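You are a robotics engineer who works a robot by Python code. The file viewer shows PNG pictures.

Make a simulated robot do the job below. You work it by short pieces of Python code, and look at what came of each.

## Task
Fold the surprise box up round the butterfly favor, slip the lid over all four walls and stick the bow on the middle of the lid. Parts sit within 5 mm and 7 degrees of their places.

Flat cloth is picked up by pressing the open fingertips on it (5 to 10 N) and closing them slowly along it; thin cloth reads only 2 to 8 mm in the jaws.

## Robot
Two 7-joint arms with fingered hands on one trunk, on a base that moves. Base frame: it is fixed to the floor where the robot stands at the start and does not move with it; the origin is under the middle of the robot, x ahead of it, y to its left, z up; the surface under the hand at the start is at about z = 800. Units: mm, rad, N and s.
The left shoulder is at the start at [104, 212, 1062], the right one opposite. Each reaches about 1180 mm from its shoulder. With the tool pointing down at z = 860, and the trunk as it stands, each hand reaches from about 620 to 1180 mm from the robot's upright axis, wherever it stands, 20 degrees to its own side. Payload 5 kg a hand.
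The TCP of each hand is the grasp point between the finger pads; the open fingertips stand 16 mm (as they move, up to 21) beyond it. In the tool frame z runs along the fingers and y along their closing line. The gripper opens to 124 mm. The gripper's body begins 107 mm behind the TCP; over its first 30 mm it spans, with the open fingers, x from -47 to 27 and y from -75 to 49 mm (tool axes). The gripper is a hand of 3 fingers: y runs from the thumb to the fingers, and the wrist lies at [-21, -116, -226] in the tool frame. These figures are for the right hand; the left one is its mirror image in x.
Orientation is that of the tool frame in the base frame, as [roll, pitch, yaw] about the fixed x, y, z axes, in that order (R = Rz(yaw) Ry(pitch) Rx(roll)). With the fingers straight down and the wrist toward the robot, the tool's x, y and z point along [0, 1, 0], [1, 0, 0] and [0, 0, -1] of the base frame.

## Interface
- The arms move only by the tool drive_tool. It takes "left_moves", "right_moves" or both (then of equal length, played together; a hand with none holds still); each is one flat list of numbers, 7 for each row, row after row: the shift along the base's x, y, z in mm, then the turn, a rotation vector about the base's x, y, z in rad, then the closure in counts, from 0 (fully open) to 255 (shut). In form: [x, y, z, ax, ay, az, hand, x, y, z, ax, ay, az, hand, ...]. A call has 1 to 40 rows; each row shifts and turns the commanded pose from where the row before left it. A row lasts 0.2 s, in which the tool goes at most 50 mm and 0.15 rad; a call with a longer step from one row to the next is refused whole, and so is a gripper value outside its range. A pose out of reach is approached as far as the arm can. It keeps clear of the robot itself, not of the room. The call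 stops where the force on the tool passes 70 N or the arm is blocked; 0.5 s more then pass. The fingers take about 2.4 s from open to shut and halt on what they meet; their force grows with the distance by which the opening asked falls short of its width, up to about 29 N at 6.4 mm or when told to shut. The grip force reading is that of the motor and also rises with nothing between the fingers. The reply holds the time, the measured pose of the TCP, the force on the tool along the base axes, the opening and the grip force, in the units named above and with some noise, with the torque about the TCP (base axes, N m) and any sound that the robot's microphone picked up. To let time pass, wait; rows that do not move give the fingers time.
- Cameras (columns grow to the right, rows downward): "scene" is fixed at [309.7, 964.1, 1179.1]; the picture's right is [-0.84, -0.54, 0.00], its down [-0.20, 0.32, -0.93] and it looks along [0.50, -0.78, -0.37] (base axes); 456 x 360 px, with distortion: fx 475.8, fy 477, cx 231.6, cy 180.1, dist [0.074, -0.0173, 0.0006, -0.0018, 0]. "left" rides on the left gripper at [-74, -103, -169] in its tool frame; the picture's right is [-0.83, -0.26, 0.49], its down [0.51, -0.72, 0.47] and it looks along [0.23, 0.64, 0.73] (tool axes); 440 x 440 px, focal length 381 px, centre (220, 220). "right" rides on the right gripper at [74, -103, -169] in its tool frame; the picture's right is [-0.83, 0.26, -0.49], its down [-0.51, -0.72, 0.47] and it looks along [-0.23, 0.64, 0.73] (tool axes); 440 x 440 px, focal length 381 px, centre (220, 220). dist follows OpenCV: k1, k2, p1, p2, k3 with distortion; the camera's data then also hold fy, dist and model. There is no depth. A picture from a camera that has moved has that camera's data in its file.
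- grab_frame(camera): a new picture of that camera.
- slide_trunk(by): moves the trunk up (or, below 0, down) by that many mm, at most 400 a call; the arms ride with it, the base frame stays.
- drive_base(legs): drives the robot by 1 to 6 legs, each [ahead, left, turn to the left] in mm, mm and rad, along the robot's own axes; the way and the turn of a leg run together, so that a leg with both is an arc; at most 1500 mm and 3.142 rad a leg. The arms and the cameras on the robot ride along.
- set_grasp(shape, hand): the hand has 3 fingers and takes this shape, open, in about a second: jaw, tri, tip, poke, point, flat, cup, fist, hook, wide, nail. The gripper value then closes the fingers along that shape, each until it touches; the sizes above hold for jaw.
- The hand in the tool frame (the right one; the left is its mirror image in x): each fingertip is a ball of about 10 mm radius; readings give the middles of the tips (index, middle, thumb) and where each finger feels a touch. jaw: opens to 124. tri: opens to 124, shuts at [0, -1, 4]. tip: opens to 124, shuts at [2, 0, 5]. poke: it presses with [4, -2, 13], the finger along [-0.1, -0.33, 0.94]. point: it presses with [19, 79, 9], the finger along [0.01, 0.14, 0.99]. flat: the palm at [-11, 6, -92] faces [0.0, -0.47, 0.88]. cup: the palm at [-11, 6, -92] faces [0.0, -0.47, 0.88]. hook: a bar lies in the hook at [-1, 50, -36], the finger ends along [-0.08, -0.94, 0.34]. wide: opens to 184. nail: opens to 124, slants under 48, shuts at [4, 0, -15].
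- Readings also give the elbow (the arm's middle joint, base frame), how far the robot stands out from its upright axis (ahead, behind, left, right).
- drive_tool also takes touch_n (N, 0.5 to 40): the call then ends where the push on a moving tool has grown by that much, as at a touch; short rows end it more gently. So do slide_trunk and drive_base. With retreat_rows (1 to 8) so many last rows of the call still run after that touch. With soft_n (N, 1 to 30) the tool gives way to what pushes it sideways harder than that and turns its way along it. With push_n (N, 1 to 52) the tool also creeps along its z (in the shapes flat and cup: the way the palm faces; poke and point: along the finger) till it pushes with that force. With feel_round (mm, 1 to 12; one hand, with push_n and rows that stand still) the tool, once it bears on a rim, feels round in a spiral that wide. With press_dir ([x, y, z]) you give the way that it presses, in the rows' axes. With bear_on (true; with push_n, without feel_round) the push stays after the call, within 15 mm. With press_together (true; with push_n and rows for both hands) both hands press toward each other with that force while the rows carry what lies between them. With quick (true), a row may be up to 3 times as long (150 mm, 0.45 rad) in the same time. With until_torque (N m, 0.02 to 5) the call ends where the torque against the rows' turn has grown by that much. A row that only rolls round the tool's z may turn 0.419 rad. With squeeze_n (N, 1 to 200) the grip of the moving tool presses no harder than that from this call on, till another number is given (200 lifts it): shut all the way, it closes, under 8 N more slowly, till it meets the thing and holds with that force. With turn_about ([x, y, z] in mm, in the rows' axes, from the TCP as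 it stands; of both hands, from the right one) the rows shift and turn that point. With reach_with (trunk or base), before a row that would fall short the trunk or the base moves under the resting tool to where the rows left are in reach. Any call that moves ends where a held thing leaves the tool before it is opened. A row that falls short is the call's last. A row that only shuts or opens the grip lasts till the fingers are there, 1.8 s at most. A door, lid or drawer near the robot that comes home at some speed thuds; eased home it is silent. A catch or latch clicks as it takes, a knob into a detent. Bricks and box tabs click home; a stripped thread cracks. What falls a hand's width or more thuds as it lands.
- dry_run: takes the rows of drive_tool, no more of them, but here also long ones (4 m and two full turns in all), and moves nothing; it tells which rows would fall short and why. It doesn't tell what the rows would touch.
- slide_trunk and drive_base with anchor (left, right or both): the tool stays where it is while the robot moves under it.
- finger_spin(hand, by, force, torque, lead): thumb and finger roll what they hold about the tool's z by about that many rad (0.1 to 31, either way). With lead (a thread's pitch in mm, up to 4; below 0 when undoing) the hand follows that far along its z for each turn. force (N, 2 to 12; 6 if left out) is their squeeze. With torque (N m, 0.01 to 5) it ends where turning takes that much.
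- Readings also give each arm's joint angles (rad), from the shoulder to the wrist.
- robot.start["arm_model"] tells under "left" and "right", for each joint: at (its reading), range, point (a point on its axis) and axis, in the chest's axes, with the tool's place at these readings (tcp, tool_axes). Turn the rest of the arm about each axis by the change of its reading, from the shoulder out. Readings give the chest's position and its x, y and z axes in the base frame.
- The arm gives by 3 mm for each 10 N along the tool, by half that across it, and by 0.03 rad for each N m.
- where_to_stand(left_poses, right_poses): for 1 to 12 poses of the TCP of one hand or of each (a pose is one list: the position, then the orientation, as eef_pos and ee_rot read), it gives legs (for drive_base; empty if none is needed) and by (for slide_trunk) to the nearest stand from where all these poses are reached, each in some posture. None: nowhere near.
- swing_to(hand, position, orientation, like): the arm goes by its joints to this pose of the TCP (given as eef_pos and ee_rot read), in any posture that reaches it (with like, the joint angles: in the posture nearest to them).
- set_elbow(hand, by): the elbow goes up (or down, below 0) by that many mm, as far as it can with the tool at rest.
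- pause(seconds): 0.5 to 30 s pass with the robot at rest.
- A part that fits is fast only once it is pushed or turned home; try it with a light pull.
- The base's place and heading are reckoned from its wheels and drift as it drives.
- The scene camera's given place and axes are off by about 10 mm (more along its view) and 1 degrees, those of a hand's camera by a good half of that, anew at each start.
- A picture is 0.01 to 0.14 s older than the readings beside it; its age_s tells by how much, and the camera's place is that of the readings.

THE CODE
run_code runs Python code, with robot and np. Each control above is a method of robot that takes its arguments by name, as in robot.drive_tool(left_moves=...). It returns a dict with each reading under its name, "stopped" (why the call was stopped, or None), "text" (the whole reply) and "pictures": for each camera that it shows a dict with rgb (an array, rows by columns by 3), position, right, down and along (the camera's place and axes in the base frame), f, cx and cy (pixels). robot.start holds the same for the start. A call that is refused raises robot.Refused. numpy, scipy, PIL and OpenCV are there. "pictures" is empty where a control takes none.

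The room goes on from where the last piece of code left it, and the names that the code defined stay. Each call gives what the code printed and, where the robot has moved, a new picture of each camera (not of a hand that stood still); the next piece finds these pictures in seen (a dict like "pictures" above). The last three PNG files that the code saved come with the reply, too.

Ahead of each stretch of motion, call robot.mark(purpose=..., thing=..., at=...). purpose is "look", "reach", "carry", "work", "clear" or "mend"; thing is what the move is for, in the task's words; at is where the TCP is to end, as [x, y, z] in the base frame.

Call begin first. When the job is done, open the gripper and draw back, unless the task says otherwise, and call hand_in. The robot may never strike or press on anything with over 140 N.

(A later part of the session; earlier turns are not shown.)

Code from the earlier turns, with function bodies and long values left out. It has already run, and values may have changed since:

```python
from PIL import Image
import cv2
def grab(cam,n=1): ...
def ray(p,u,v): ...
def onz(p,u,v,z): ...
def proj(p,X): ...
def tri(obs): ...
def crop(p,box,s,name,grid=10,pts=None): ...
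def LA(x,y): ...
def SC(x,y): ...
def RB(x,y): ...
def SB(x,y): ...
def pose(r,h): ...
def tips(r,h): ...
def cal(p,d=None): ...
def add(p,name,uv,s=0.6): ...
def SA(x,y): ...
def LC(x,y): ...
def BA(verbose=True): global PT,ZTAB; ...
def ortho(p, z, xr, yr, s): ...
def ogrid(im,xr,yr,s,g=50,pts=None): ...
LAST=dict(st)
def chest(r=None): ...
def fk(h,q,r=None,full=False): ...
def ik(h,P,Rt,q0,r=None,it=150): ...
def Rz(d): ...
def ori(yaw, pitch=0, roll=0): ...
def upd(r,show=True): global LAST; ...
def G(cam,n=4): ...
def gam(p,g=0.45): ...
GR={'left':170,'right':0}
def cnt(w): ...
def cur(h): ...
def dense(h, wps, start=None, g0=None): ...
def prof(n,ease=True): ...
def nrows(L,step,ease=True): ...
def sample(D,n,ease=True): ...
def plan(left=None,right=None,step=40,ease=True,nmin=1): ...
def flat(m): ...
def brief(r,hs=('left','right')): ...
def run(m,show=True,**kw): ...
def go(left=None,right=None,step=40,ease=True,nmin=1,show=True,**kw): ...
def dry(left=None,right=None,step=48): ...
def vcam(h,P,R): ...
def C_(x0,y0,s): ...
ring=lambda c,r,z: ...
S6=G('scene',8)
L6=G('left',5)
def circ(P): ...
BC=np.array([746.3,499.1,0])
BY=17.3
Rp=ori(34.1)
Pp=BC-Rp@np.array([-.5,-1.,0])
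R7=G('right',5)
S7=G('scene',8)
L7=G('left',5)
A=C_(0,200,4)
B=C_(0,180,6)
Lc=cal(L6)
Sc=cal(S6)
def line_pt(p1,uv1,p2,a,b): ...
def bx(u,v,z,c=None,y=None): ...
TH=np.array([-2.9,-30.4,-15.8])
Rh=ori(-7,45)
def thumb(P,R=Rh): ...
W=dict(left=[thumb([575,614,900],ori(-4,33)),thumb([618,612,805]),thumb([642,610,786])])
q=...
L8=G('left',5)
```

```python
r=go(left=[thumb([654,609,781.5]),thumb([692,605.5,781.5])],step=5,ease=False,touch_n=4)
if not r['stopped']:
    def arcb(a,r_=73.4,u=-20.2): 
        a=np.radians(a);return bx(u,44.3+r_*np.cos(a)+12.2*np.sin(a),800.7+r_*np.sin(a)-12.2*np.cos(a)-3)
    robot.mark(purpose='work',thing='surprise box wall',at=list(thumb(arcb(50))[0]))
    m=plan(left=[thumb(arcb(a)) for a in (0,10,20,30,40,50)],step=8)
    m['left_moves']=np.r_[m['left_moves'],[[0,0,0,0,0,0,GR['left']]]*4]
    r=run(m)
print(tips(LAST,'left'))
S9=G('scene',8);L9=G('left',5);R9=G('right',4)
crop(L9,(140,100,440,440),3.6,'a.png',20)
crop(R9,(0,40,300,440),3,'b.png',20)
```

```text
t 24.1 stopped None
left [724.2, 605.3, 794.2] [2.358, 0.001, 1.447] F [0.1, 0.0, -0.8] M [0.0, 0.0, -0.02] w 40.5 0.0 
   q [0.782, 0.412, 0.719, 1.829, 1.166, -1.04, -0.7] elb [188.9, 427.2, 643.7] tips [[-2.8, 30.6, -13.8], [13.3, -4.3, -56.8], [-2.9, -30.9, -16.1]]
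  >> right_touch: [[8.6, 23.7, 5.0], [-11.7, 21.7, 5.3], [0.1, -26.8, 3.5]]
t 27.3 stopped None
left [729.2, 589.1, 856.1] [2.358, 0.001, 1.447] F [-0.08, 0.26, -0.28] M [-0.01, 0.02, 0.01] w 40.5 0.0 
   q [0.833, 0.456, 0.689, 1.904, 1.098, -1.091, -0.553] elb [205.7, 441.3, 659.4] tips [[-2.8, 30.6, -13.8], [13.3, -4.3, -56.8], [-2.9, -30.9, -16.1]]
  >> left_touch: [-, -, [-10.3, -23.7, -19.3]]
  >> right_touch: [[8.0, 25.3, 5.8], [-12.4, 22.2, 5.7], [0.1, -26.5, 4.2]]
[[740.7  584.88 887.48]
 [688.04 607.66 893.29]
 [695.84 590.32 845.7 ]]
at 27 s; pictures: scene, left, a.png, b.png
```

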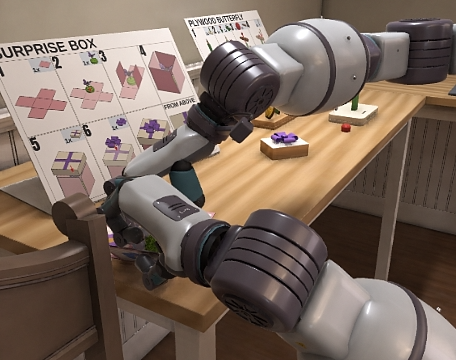

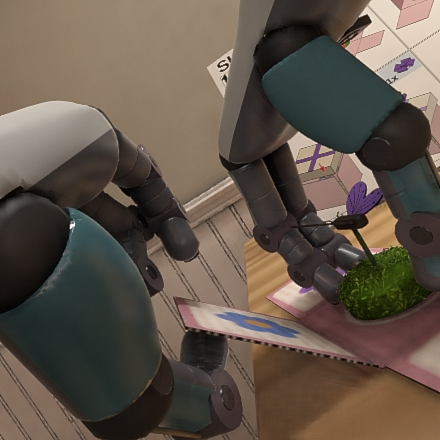

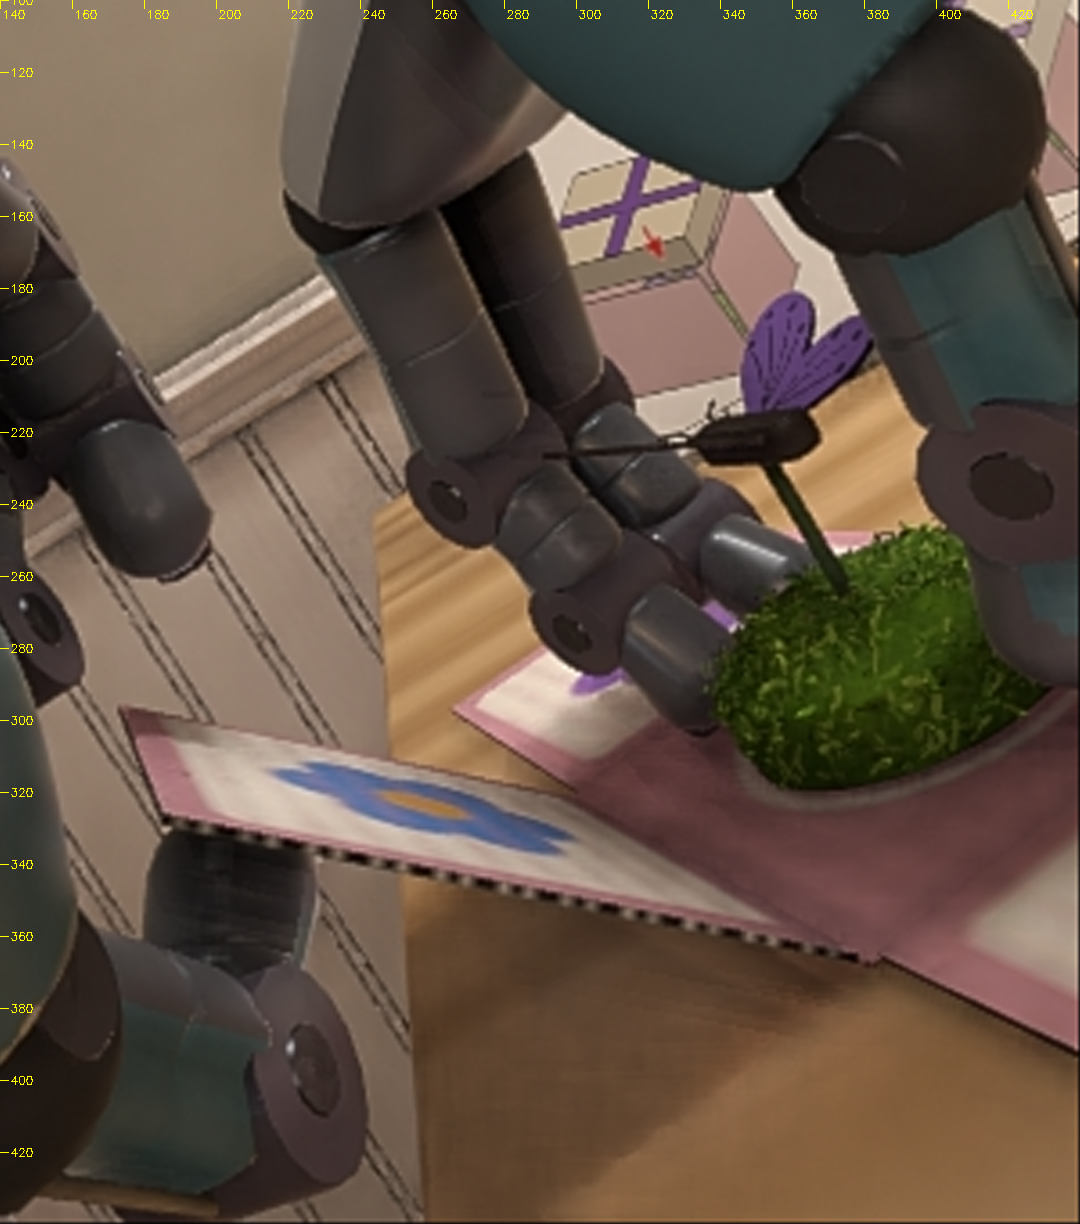

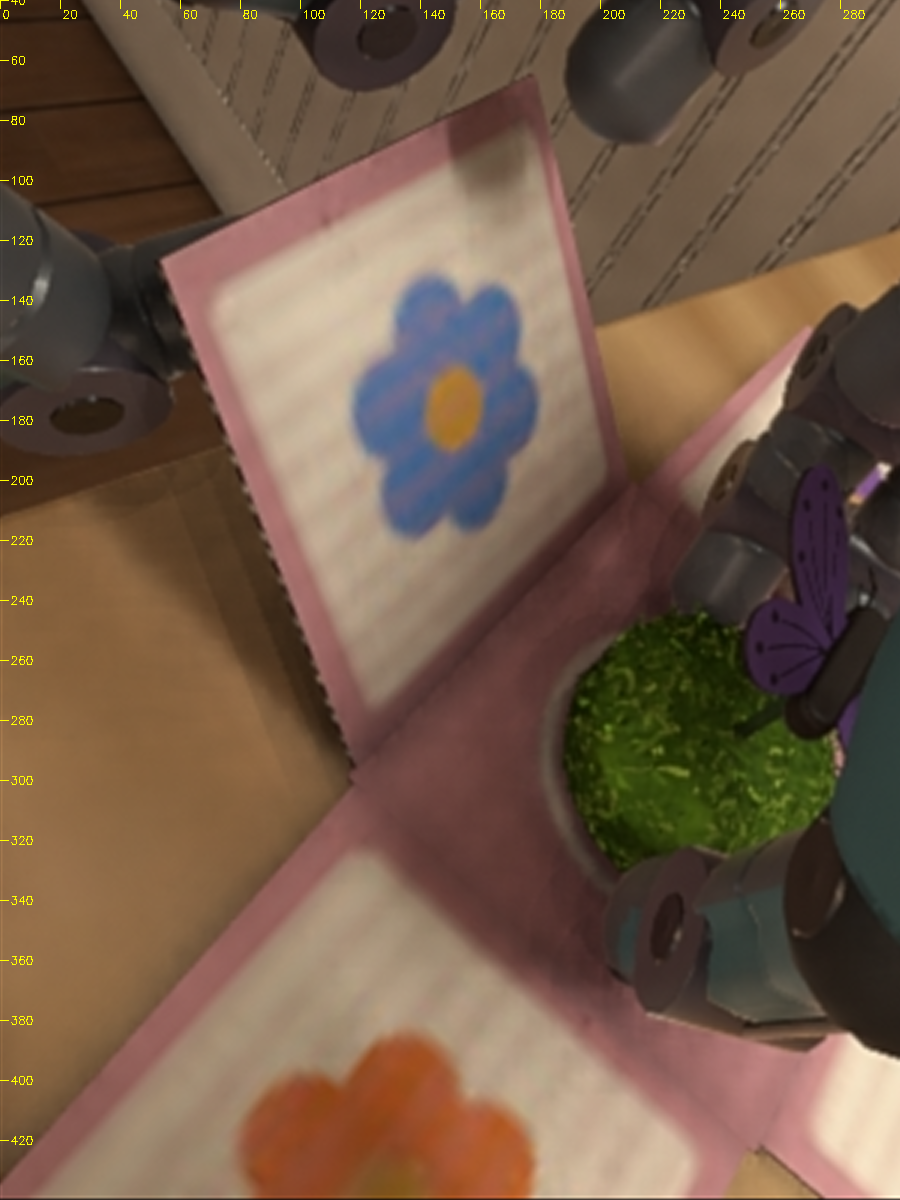

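```python
r=upd(robot.pause(seconds=3),False);brief(r)
A=C_(140,100,3.6);B=C_(0,40,3)
def tobox(P,c=None,y=None):
    c=BC if c is None else c;y=BY if y is None else y
    return (np.array(P)-np.r_[c[:2],0])@Rz(y)
for a,b in((A(118,706),B(535,75)),(A(163,815),B(160,260)),(A(421,805),B(454,408))):
    X,e=tri([(cal(L9),*a),(cal(R9),*b)]);q=tobox(X);print(q,e,np.degrees(np.arctan2(q[2]-801.3,q[1]-44.3)),np.hypot(q[2]-801.3,q[1]-44.3))
```

```text
t 30.3 stopped None
left [729.2, 589.0, 856.1] [2.358, 0.001, 1.447] F [-0.27, -0.02, -0.31] M [-0.01, -0.01, -0.01] w 40.2 0.0 
   q [0.833, 0.456, 0.689, 1.904, 1.098, -1.091, -0.553] elb [205.7, 441.3, 659.4] tips [[-2.8, 30.6, -13.8], [13.3, -4.3, -56.8], [-1.6, -31.2, -16.0]]
right [747.2, 498.9, 818.0] [-3.138, -0.004, 2.17] F [0.03, 0.12, 0.31] M [0.03, -0.01, -0.04] w 45.6 5.9 
   q [2.162, -0.361, -1.543, 1.002, 1.025, -1.133, 0.869] elb [536.3, -10.3, 1038.9] tips [[8.7, 31.0, 4.5], [-14.9, 29.4, 4.2], [-0.2, -34.7, 2.9]]
  >> right_touch: [[8.0, 25.4, 5.7], [-12.0, 22.0, 3.7], [-1.2, -26.8, 4.1]]
[ 41.57 103.32 863.19] [1.0, 1.0] 46.35753246053815 85.52187199049797
[-39.67 103.12 863.57] [1.0, 1.0] 46.634155203431256 85.6586451984492
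[  0.73  73.54 833.48] [1.0, 1.0] 47.74400785186029 43.484400859911894
at 30 s; pictures: scene
```

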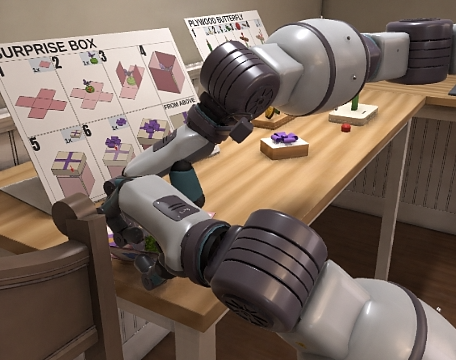

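```python
PK=np.array([4,-2,13.])-10*np.array([-.1,-.33,.94])
def chain(h,wps,q=None,start=None):
    q=LAST[h+'_joint angles'] if q is None else q
    for w in wps:
        D=dense(h,[w],start=start);s,pp,rr,gg=D
        for i in np.linspace(0,399,8).astype(int)[1:]: q,e1,e2=ik(h,pp[i],rr[int(i)].as_matrix(),q,it=40)
        start=(pp[-1],rr[-1].as_matrix())
        print('  ',np.round(w[0]),q,round(e1,1),round(e2,2),fk(h,q,full=True)[2][[3,5]].round().ravel())
for yb in (250,330):
  for yaw,pit in((17,75),(35,75),(35,65)):
    R_=ori(yaw,pit);tip=np.array([695,yb,783])-Rz(yaw)@[118,0,0]
    print(yb,yaw,pit)
    W=[([747,490,890],),([640,330,910],ori(yaw,25)),(tip-R_@PK-Rz(yaw)@[40,0,0],R_),(tip-R_@PK,R_),(tip-R_@PK+Rz(yaw)@[65,0,88],R_)]
    chain('right',W[1:]);dry(right=W)
```

```text
250 17 75
   [640 330 910] [ 2.3  -0.01 -1.63  1.94  0.54 -1.6   1.68] 0.0 0.0 [ 582. -172. 1098.  455.  251. 1065.]
   [542. 198. 783.] [ 1.84  0.14 -2.15  2.14 -0.99 -1.99  1.7 ] 0.0 0.0 [ 541. -248.  868.  311.  105.  729.]
   [580. 210. 783.] [ 1.86  0.15 -2.11  2.08 -0.94 -1.92  1.76] 0.0 0.0 [ 545. -252.  878.  349.  117.  729.]
   [642. 229. 871.] [ 1.98  0.17 -1.97  2.09 -0.78 -1.8   1.75] 0.0 0.0 [ 565. -261.  939.  411.  136.  817.]
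every row is in reach
right fingertips at the last pose, as now bent (base frame): [[651.0, 240.0, 901.0], [657.0, 217.0, 900.0], [636.0, 226.0, 837.0]]
250 35 75
   [640 330 910] [ 2.23  0.13 -1.58  2.    0.52 -1.29  1.43] 0.0 0.0 [ 584. -235. 1070.  488.  198. 1065.]
   [565. 153. 783.] [ 1.81  0.49 -2.07  2.22 -1.18 -1.45  1.92] 0.0 0.0 [ 498. -407.  872.  375.   -6.  729.]
   [598. 176. 783.] [ 1.82  0.45 -2.04  2.14 -1.13 -1.42  1.96] 0.0 0.0 [ 509. -388.  877.  407.   16.  729.]
   [651. 213. 871.] [ 1.95  0.4  -1.91  2.14 -0.93 -1.34  1.92] 0.0 0.0 [ 538. -367.  931.  461.   54.  817.]
every row is in reach
right fingertips at the last pose, as now bent (base frame): [[656.0, 227.0, 901.0], [669.0, 207.0, 900.0], [646.0, 209.0, 837.0]]
250 35 65
   [640 330 910] [ 2.23  0.13 -1.58  2.    0.52 -1.29  1.43] 0.0 0.0 [ 584. -235. 1070.  488.  198. 1065.]
   [565. 153. 783.] [ 1.84  0.51 -2.03  2.3  -0.95 -1.39  1.83] 0.0 0.0 [ 502. -416.  891.  370.  -10.  774.]
   [598. 176. 783.] [ 1.86  0.47 -2.    2.22 -0.9  -1.36  1.86] 0.0 0.0 [ 514. -398.  897.  403.   13.  774.]
   [651. 213. 871.] [ 2.    0.42 -1.87  2.2  -0.67 -1.29  1.83] 0.0 0.0 [ 542. -374.  955.  456.   51.  862.]
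every row is in reach
right fingertips at the last pose, as now bent (base frame): [[660.0, 230.0, 899.0], [673.0, 210.0, 898.0], [641.0, 206.0, 840.0]]
330 17 75
   [640 330 910] [ 2.3  -0.01 -1.63  1.94  0.54 -1.6   1.68] 0.0 0.0 [ 582. -172. 1098.  455.  251. 1065.]
   [542. 278. 783.] [ 1.82 -0.02 -2.1   2.   -0.91 -1.98  1.7 ] 0.0 0.0 [ 538. -171.  863.  311.  185.  729.]
   [580. 290. 783.] [ 1.84 -0.01 -2.07  1.94 -0.87 -1.91  1.75] 0.0 0.0 [ 543. -176.  871.  349.  197.  729.]
   [642. 309. 871.] [ 1.96  0.02 -1.93  1.94 -0.73 -1.79  1.73] 0.0 0.0 [ 564. -185.  929.  411.  216.  817.]
every row is in reach
right fingertips at the last pose, as now bent (base frame): [[651.0, 320.0, 901.0], [657.0, 297.0, 900.0], [636.0, 306.0, 837.0]]
330 35 75
   [640 330 910] [ 2.23  0.13 -1.58  2.    0.52 -1.29  1.43] 0.0 0.0 [ 584. -235. 1070.  488.  198. 1065.]
   [565. 233. 783.] [ 1.83  0.29 -2.07  2.11 -1.07 -1.53  1.89] 0.0 0.0 [ 531. -316.  871.  375.   73.  729.]
   [598. 256. 783.] [ 1.85  0.25 -2.04  2.03 -1.03 -1.48  1.93] 0.0 0.0 [ 538. -300.  878.  407.   96.  729.]
   [651. 293. 871.] [ 1.97  0.22 -1.91  2.01 -0.85 -1.39  1.9 ] 0.0 0.0 [ 561. -282.  933.  461.  134.  817.]
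every row is in reach
right fingertips at the last pose, as now bent (base frame): [[656.0, 307.0, 901.0], [669.0, 287.0, 900.0], [646.0, 289.0, 837.0]]
330 35 65
   [640 330 910] [ 2.23  0.13 -1.58  2.    0.52 -1.29  1.43] 0.0 0.0 [ 584. -235. 1070.  488.  198. 1065.]
   [565. 233. 783.] [ 1.87  0.3  -2.03  2.2  -0.85 -1.48  1.82] 0.0 0.0 [ 538. -323.  890.  370.   70.  774.]
   [598. 256. 783.] [ 1.89  0.27 -1.99  2.11 -0.81 -1.43  1.85] 0.0 0.0 [ 544. -308.  897.  403.   93.  774.]
   [651. 293. 871.] [ 2.01  0.23 -1.86  2.08 -0.61 -1.35  1.82] 0.0 0.0 [ 566. -288.  956.  456.  131.  862.]
every row is in reach
right fingertips at the last pose, as now bent (base frame): [[660.0, 310.0, 898.0], [673.0, 290.0, 898.0], [641.0, 286.0, 839.0]]
at 30 s; pictures: scene
```

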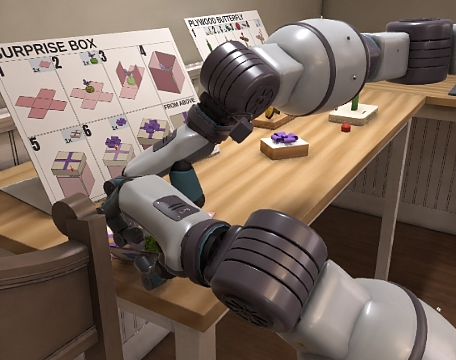

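```python
robot.mark(purpose='clear',thing='butterfly favor',at=[640,320,925])
p,R=cur('right')
r=run({'right_moves':[[0,0,0.5,0,0,0,cnt(68)]]},show=False)
print(r['right_gripper_width'],r['right_fingertips'])
r=go(right=[(p+[0,-1,30],R,cnt(72)),(p+[-2,-8,78],R,cnt(74)),([715,440,925],ori(34,5)),([640,320,925],ori(35,25))],step=36)
S10=G('scene',8);L10=G('left',5);R10=G('right',4)
crop(L10,(200,120,440,420),4,'a.png',20)
crop(R10,(0,120,280,440),4,'b.png',20)
```

```text
65.7 [[9.4, 43.6, 5.5], [-16.2, 43.3, 4.2], [-0.1, -45.0, 4.0]]
t 34.5 stopped None
right [640.5, 319.4, 926.6] [2.7, -0.001, 2.174] F [0.0, 0.6, -0.2] M [-0.01, -0.01, -0.01] w 72.5 0.0 
   q [2.265, 0.143, -1.574, 2.011, 0.541, -1.29, 1.44] elb [578.9, -243.7, 1087.5] tips [[8.9, 46.2, 5.5], [-16.1, 46.2, 5.0], [-0.4, -47.3, 4.0]]
at 35 s; pictures: scene, right, a.png, b.png
```

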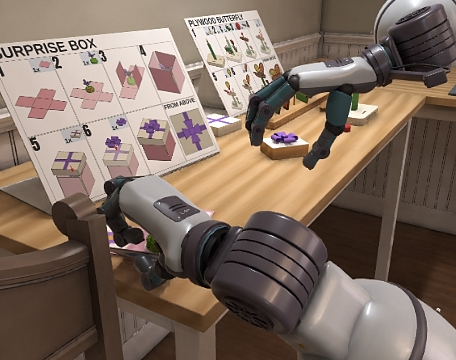

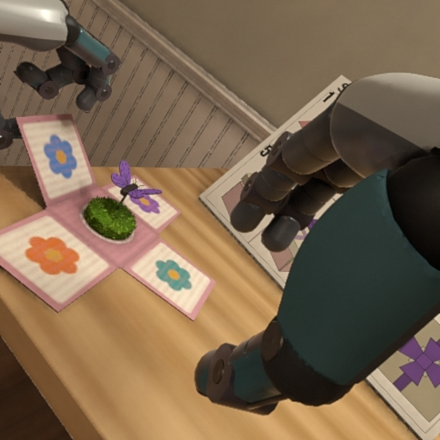

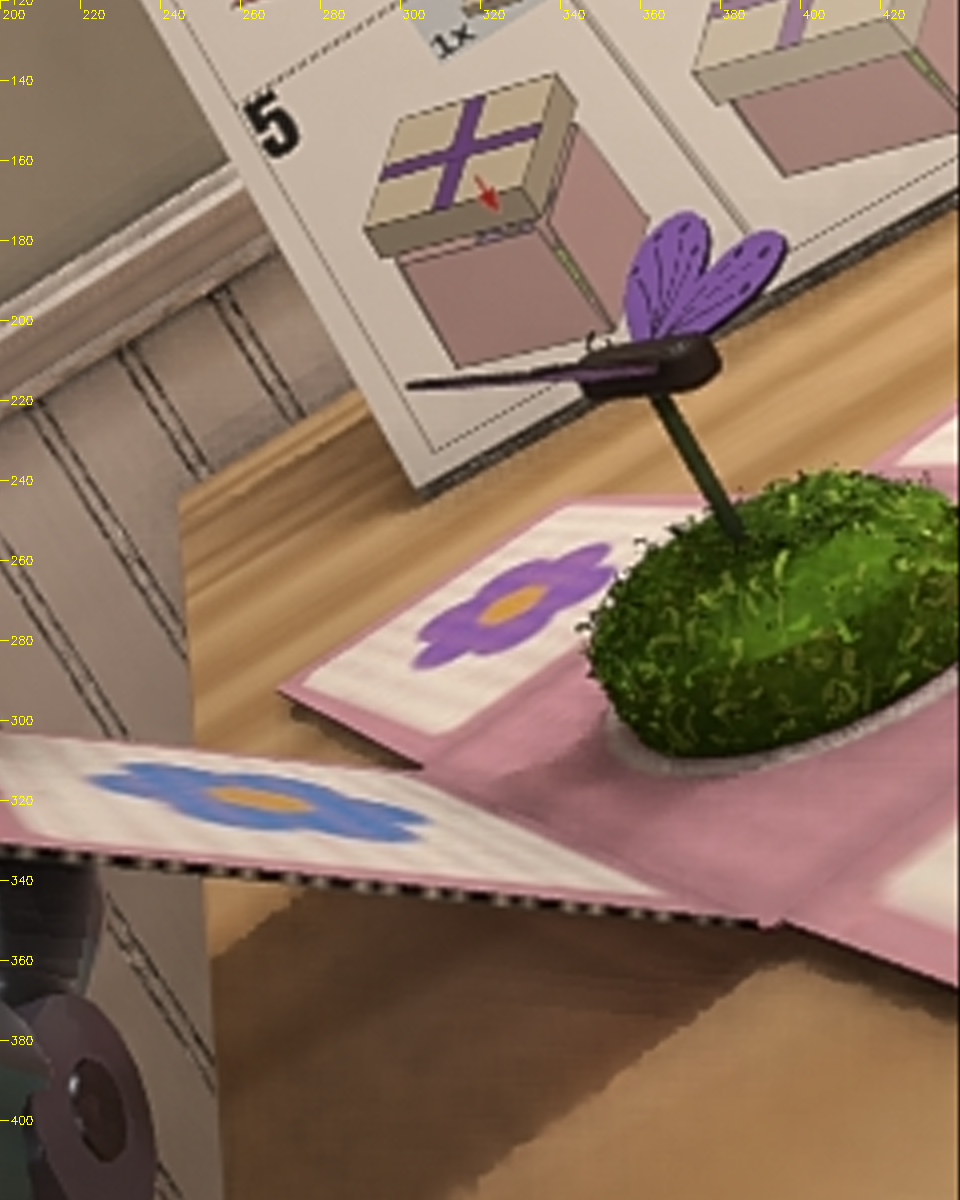

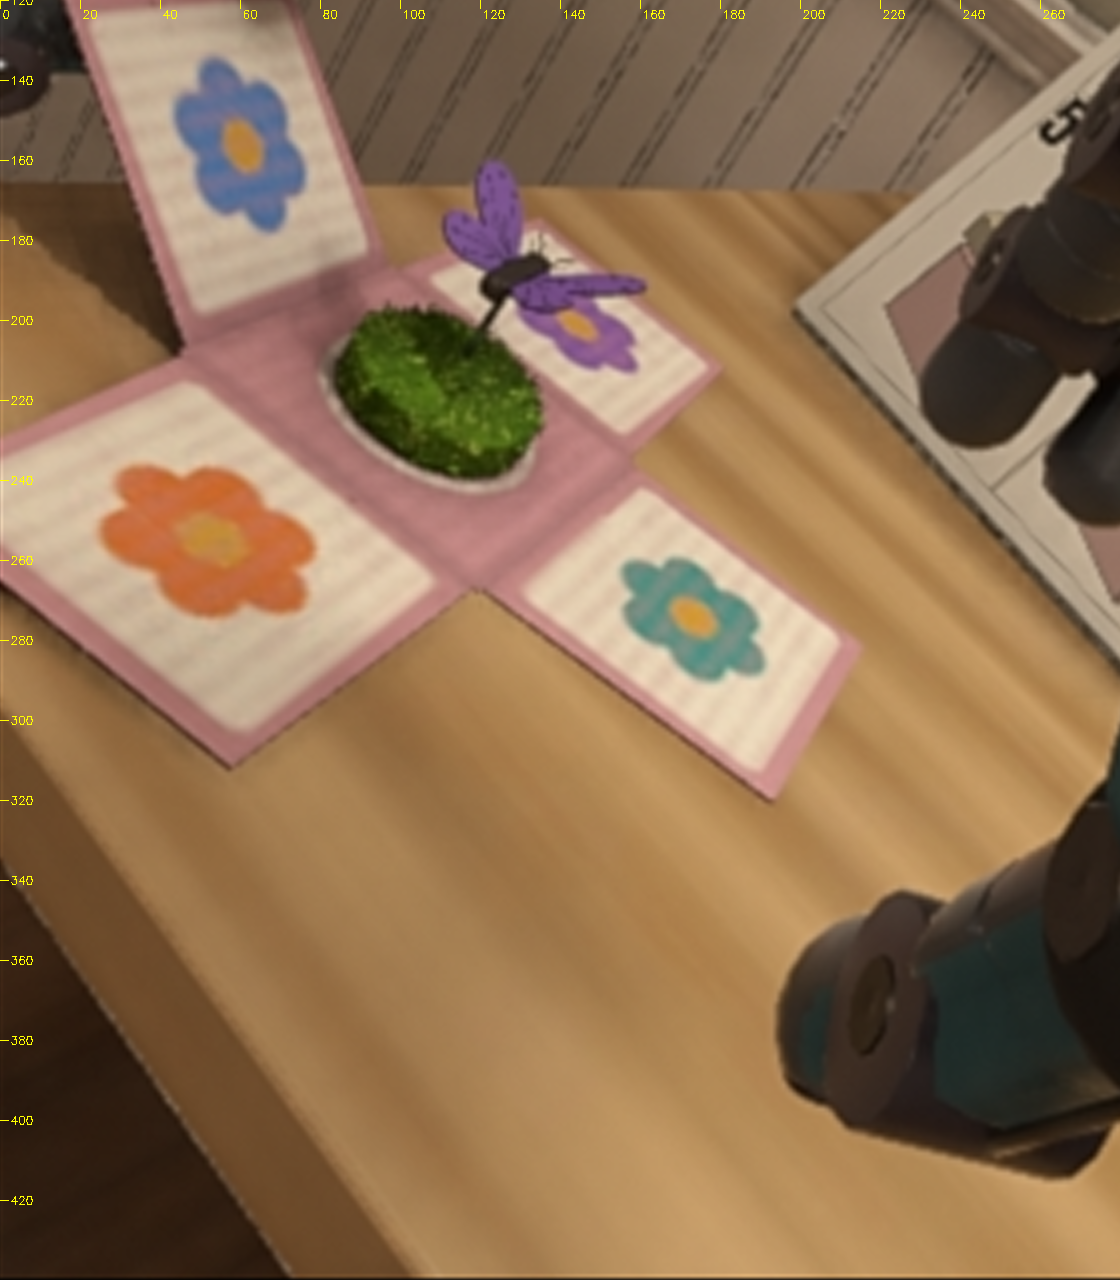

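```python
A=C_(200,120,4);B=C_(0,120,4)
crop(L10,(160,270,260,370),8,'a.png',20);crop(R10,(0,90,100,170),8,'b.png',20)
for n,a,b in(('blue',A(258,800),B(242,146)),('in_bo',A(775,920),B(183,355)),('purple',A(511,605),B(575,324)),('purple1',A(568,496),B(722,369)),('purple2',A(276,690),B(540,218)),('body',A(650,366),B(516,275)),('wing',A(408,385),B(492,162))):
    X,e=tri([(cal(L10),*a),(cal(R10),*b)]);print(n,tobox(X),e)
print('teal',tobox(onz(cal(R10),*B(692,617),801.3)),'in_to',tobox(onz(cal(R10),*B(478,590),801.3)),tobox(onz(cal(R10),*B(772,798),801.3)),tobox(onz(cal(R10),*B(863,648),801.3)))
```

```text
blue [  2.67  69.36 831.06] [1.4, 1.4]
in_bo [-42.05  34.89 802.55] [1.4, 1.4]
purple [ 90.46  -6.54 803.17] [1.3, 1.3]
purple1 [131.8  -47.05 802.3 ] [1.3, 1.3]
purple2 [133.8   34.65 803.89] [1.1, 1.1]
body [  2.57 -10.13 849.82] [0.7, 0.7]
wing [ 18.28  15.62 863.56] [1.1, 1.1]
teal [  2.85 -97.04 801.3 ] in_to [-43.2  -55.47 801.3 ] [ -35.96 -140.17  801.3 ] [  43.8  -139.19  801.3 ]
at 35 s; pictures: a.png, b.png
```

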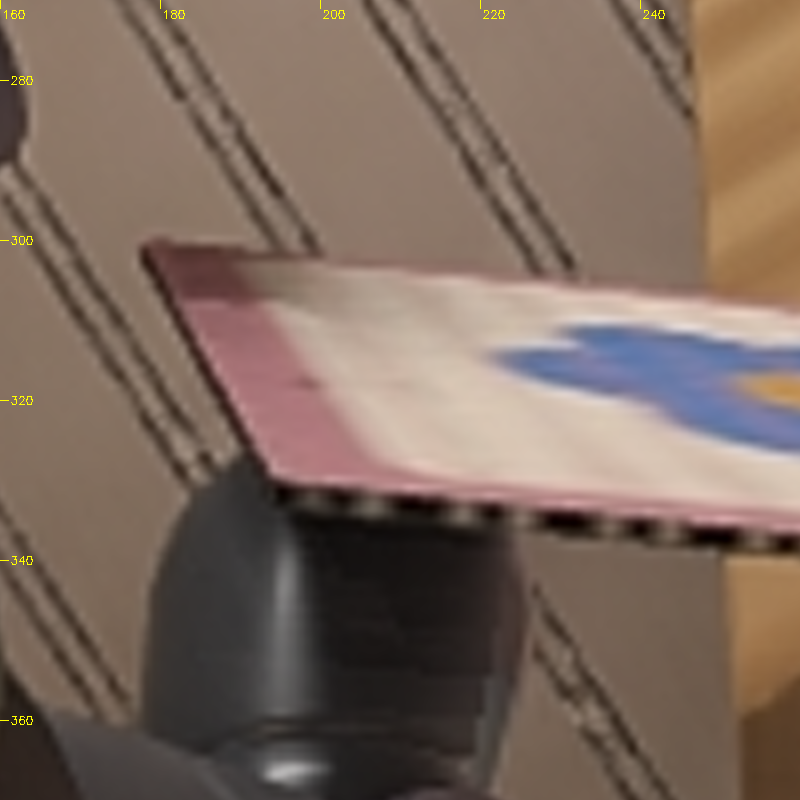

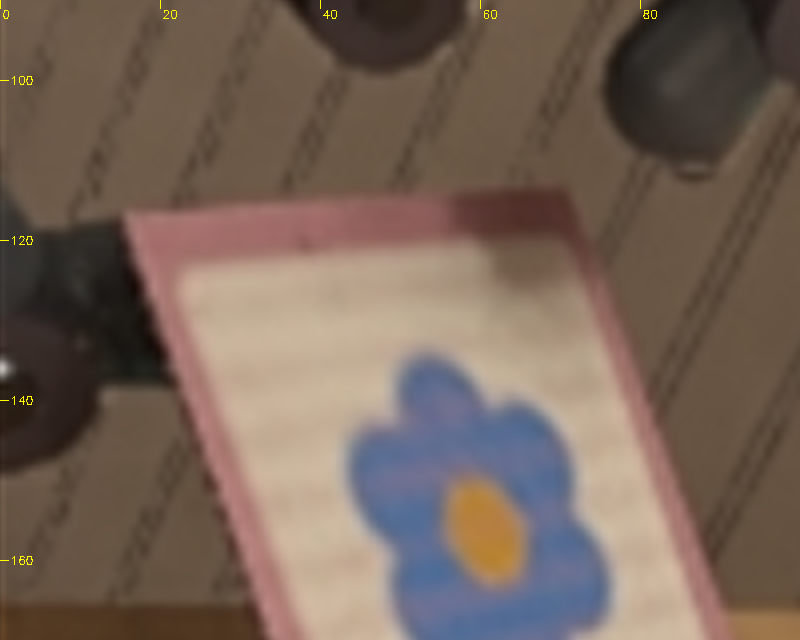

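```python
BC=bx(2.2,-9.3,0);BY=18.3;print(BC)
HP=bx(-60,-28,801.3)
robot.mark(purpose='reach',thing='surprise box',at=[float(x) for x in HP+[0,0,12]])
r=upd(robot.set_grasp(shape='poke',hand='right'),False);GR['right']=0;brief(r,['right'])
S11=G('scene',10);R11=G('right',3)
tr=tips(LAST,'right')
crop(gam(S11,.7),(230,20,420,190),7,'a.png',20,pts=proj(cal(S11),tr))
Rk=ori(65,22)
dry(right=[(HP+[0,0,40]-Rk@PK,Rk),(HP+[0,0,10]-Rk@PK,Rk)])
```

```text
[751.17 490.87   0.  ]
t 36.1 stopped None
right [640.1, 319.7, 926.6] [2.701, 0.0, 2.176] F [0.1, 0.0, -0.1] M [-0.02, 0.03, 0.01] w 0.2 0.0 
   q [2.267, 0.143, -1.574, 2.009, 0.545, -1.29, 1.438] elb [580.6, -244.5, 1087.6] tips [[4.4, -4.1, 1.9], [-12.8, -3.7, -50.0], [22.9, 7.1, -43.3]]
every row is in reach
right fingertips at the last pose, as now bent (base frame): [[701.0, 441.0, 811.0], [709.0, 416.0, 860.0], [682.0, 443.0, 857.0]]
at 36 s; pictures: scene, right, a.png
```

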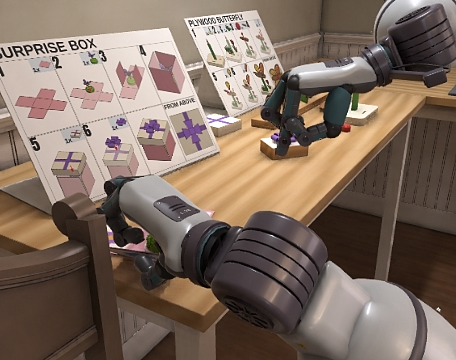

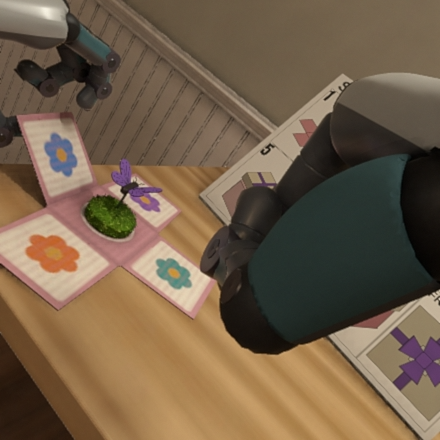

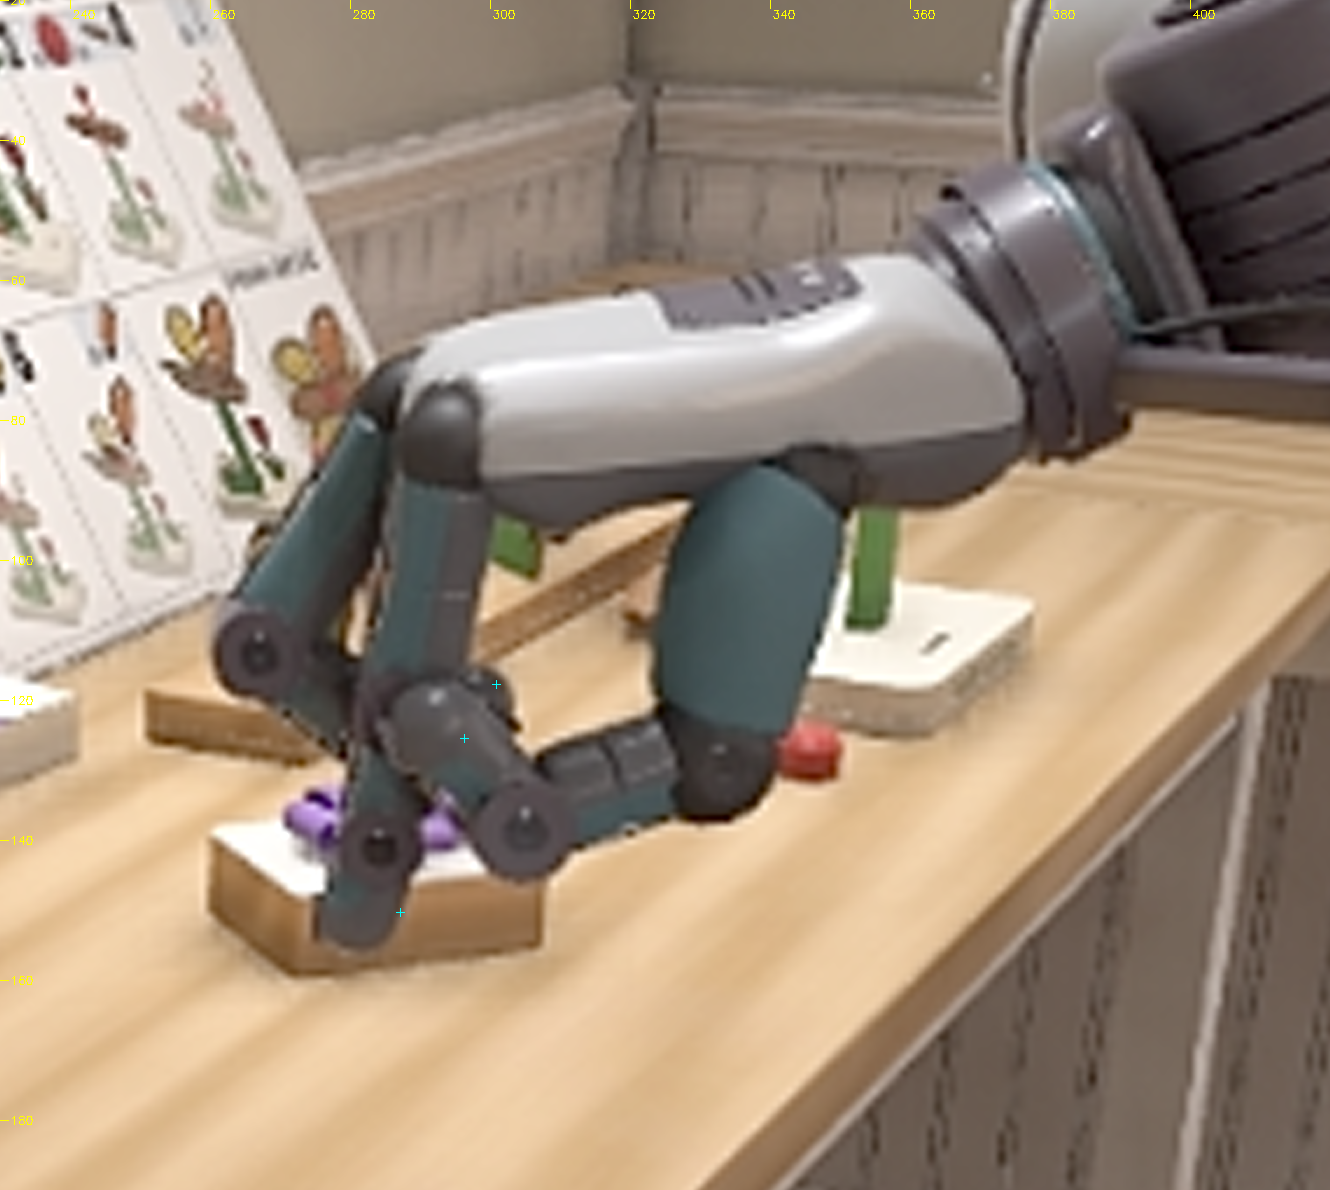

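```python
HP=bx(-74,-24,801.3);Rk=ori(68,26)
PK=np.array([4.4,-3.,2.5])
r=go(right=[(HP+[-6,-22,62]-Rk@PK,ori(62,26)),(HP+[0,0,24]-Rk@PK,Rk)],step=34)
print(tips(LAST,'right'),HP)
R12=G('right',3);L12=G('left',3)
r=go(right=[(HP+[0,0,4]-Rk@PK,Rk)],step=3,ease=False,touch_n=3)
r=run({'right_moves':[[0,0,0,0,0,0,GR['right']]]*3},push_n=4,press_dir=[0,0,-1],bear_on=True)
print(tips(LAST,'right'))
S13=G('scene',6);L13=G('left',4)
```

```text
t 38.5 stopped None
right [693.6, 445.4, 827.2] [2.693, 0.003, 2.757] F [0.1, -0.6, 0.6] M [0.01, 0.02, -0.01] w 0.2 0.1 
   q [2.225, 0.012, -1.756, 1.541, 0.798, -0.435, 0.895] elb [580.5, -182.0, 1059.9] tips [[7.2, -11.9, -1.4], [-12.3, -3.8, -56.5], [22.9, 7.1, -43.3]]
[[682.69 437.59 823.28]
 [694.39 414.95 876.5 ]
 [667.61 442.56 869.23]] [688.44 444.85 801.3 ]
t 40.5 stopped stopped in row 7 (right hand): the force on the tool changed by as much as was asked; the commanded pose now lies on the row's line, as far along as the tool got
right [691.4, 444.6, 814.1] [2.68, 0.001, 2.756] F [-0.3, 0.3, 0.0] M [0.01, 0.01, -0.01] w 0.2 0.2 
   q [2.185, 0.019, -1.74, 1.546, 0.747, -0.44, 0.902] elb [583.8, -186.4, 1041.6] tips [[5.7, -7.8, 0.9], [-12.3, -3.8, -56.5], [22.8, 5.1, -42.1]]
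  >> stopped in row 7 (right hand): the force on the tool changed by as much as was asked; the commanded pose now lies on the row's line, as far along as the tool got
t 41.6 stopped None
right [692.3, 445.4, 815.6] [2.681, -0.002, 2.759] F [0.61, 0.83, 3.17] M [0.03, 0.08, -0.02] w 0.2 0.0 
   q [2.182, 0.019, -1.738, 1.543, 0.745, -0.436, 0.901] elb [581.2, -182.6, 1040.6] tips [[6.3, -9.1, -0.1], [-12.3, -3.8, -56.5], [21.8, 5.8, -42.8]]
  >> right_still pressing with: 4
  >> right_touch: [[9.8, -6.5, 11.5], -, -]
[[683.39 440.15 811.66]
 [693.16 414.32 864.5 ]
 [666.99 440.68 856.56]]
at 42 s; pictures: scene, right
```

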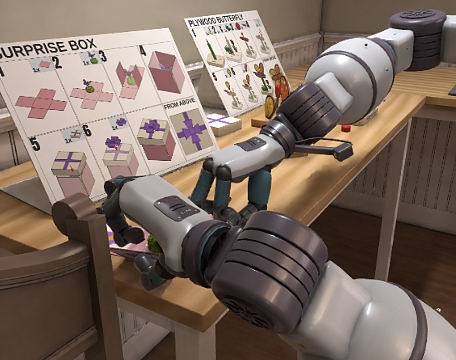

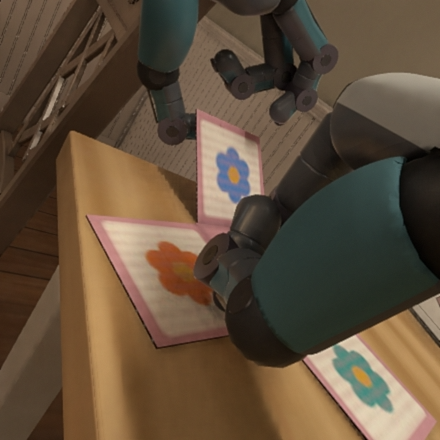

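```python
TH=np.array([-2.6,-31.,-16.1])
def arc(a,r_=73,u=-22,rad=11.5):
    a=np.radians(a);return bx(u,44.3+r_*np.cos(a)+rad*np.sin(a),800.7+r_*np.sin(a)-rad*np.cos(a))
print(tobox(tips(LAST,'left')[2]),tobox(arc(42,81)))
W=[thumb(arc(a,r_),ori(y,45)) for a,r_,y in((52,77,-10),(62,74,-14),(72,73,-18),(82,73,-22),(92,73,-26),(101,73,-29))]
robot.mark(purpose='work',thing='surprise box wall',at=[float(x) for x in W[-1][0]])
r=go(left=W,step=12)
r=upd(robot.pause(seconds=1),False);brief(r)
S14=G('scene',6);L14=G('left',4);R14=G('right',4)
crop(R14,(120,40,340,300),4.5,'a.png',20)
```

```text
[-19.62 111.76 845.14] [-22.   112.19 846.35]
t 44.8 stopped None
left [745.6, 511.5, 883.7] [2.356, -0.001, 1.065] F [0.8, 0.3, 0.0] M [-0.01, 0.0, 0.0] w 40.3 0.1 
   q [0.93, 0.532, 0.585, 1.803, 1.41, -1.264, -0.705] elb [247.6, 473.2, 686.7] tips [[-2.8, 30.6, -13.8], [13.3, -4.3, -56.8], [-3.3, -32.5, -16.1]]
  >> right_still pressing with: 4
  >> right_touch: [[8.0, 0.4, 12.8], -, -]
t 45.8 stopped None
left [745.7, 511.3, 883.8] [2.356, -0.001, 1.065] F [-0.2, 0.32, -0.18] M [-0.02, 0.01, -0.02] w 40.3 0.0 
   q [0.93, 0.532, 0.585, 1.803, 1.41, -1.264, -0.705] elb [247.6, 473.2, 686.7] tips [[-2.8, 30.6, -13.8], [13.3, -4.3, -56.8], [-3.3, -31.5, -15.9]]
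right [691.5, 445.1, 812.3] [2.681, -0.004, 2.76] F [-0.73, -0.58, 3.27] M [0.04, 0.02, 0.03] w 0.2 0.1 
   q [2.178, 0.021, -1.738, 1.545, 0.744, -0.438, 0.899] elb [581.2, -184.7, 1038.6] tips [[5.5, 0.1, 3.4], [-12.3, -3.8, -56.5], [9.0, -5.3, -49.7]]
  >> right_still pressing with: 4
  >> right_touch: [[5.0, -4.2, 9.2], -, -]
at 46 s; pictures: scene, left, a.png
```

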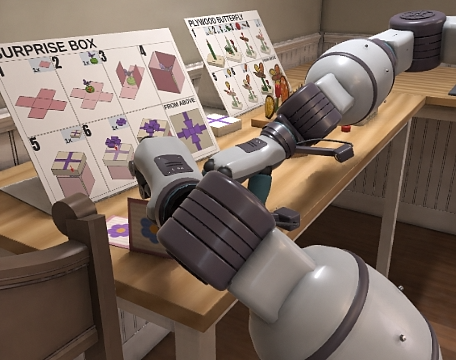

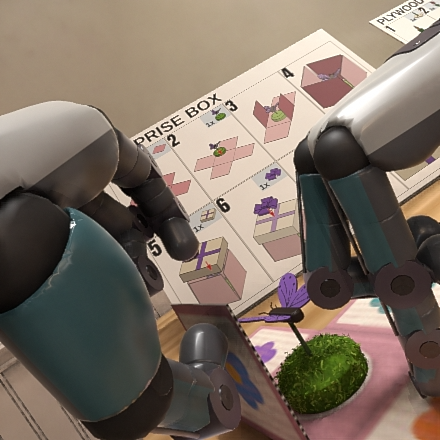

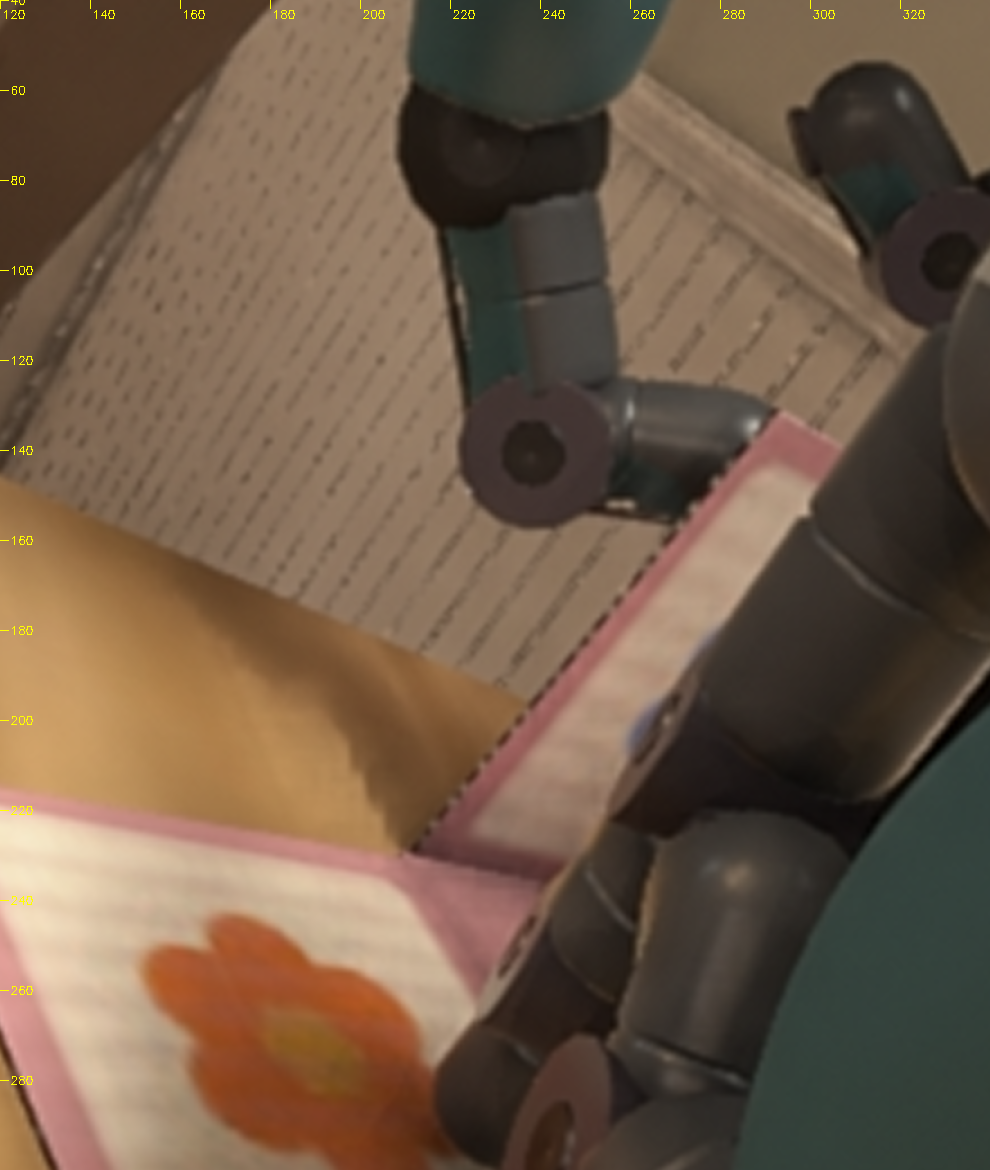

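```python
def boxpts(ang=(0,0,0,0),c=None,y=None,H=44.3,Lw=85.4,hw=40.75):
    # walls in order: purple(+u), blue(+v), orange(-u), teal(-v); ang in deg from flat
    out={}
    for k,(n,a) in enumerate(zip(('purple','blue','orange','teal'),ang)):
        a=np.radians(a);Rw=Rz(90*k)
        def f(r,s): q=Rw@np.array([H+r*np.cos(a),s,0]);return bx(q[0],q[1],801.0+r*np.sin(a),c,y)
        out[n]=np.array([f(0,-hw),f(Lw,-hw),f(Lw,hw),f(0,hw),f(43.2,0)])
    return out
def overlay(p,box,s,name,polys,g=1.0,grid=20):
    crop(gam(p,g),box,s,name,grid);im=np.array(Image.open(name));q=cal(p)
    for P in polys:
        uv=(proj(q,P)-box[:2])*s
        cv2.polylines(im,[np.round(uv*8).astype(np.int32)],True,(0,255,255),1,cv2.LINE_AA,3)
    Image.fromarray(im).save(name)
bp=boxpts((0,101,0,0));pol=[v[:4] for v in bp.values()]
overlay(L14,(140,250,440,440),4.5,'a.png',pol,.8);overlay(R14,(70,110,440,440),3.4,'b.png',pol,.8);overlay(S14,(95,180,215,280),9,'c.png',pol,.7)
```

```text
at 46 s; pictures: a.png, b.png, c.png
```

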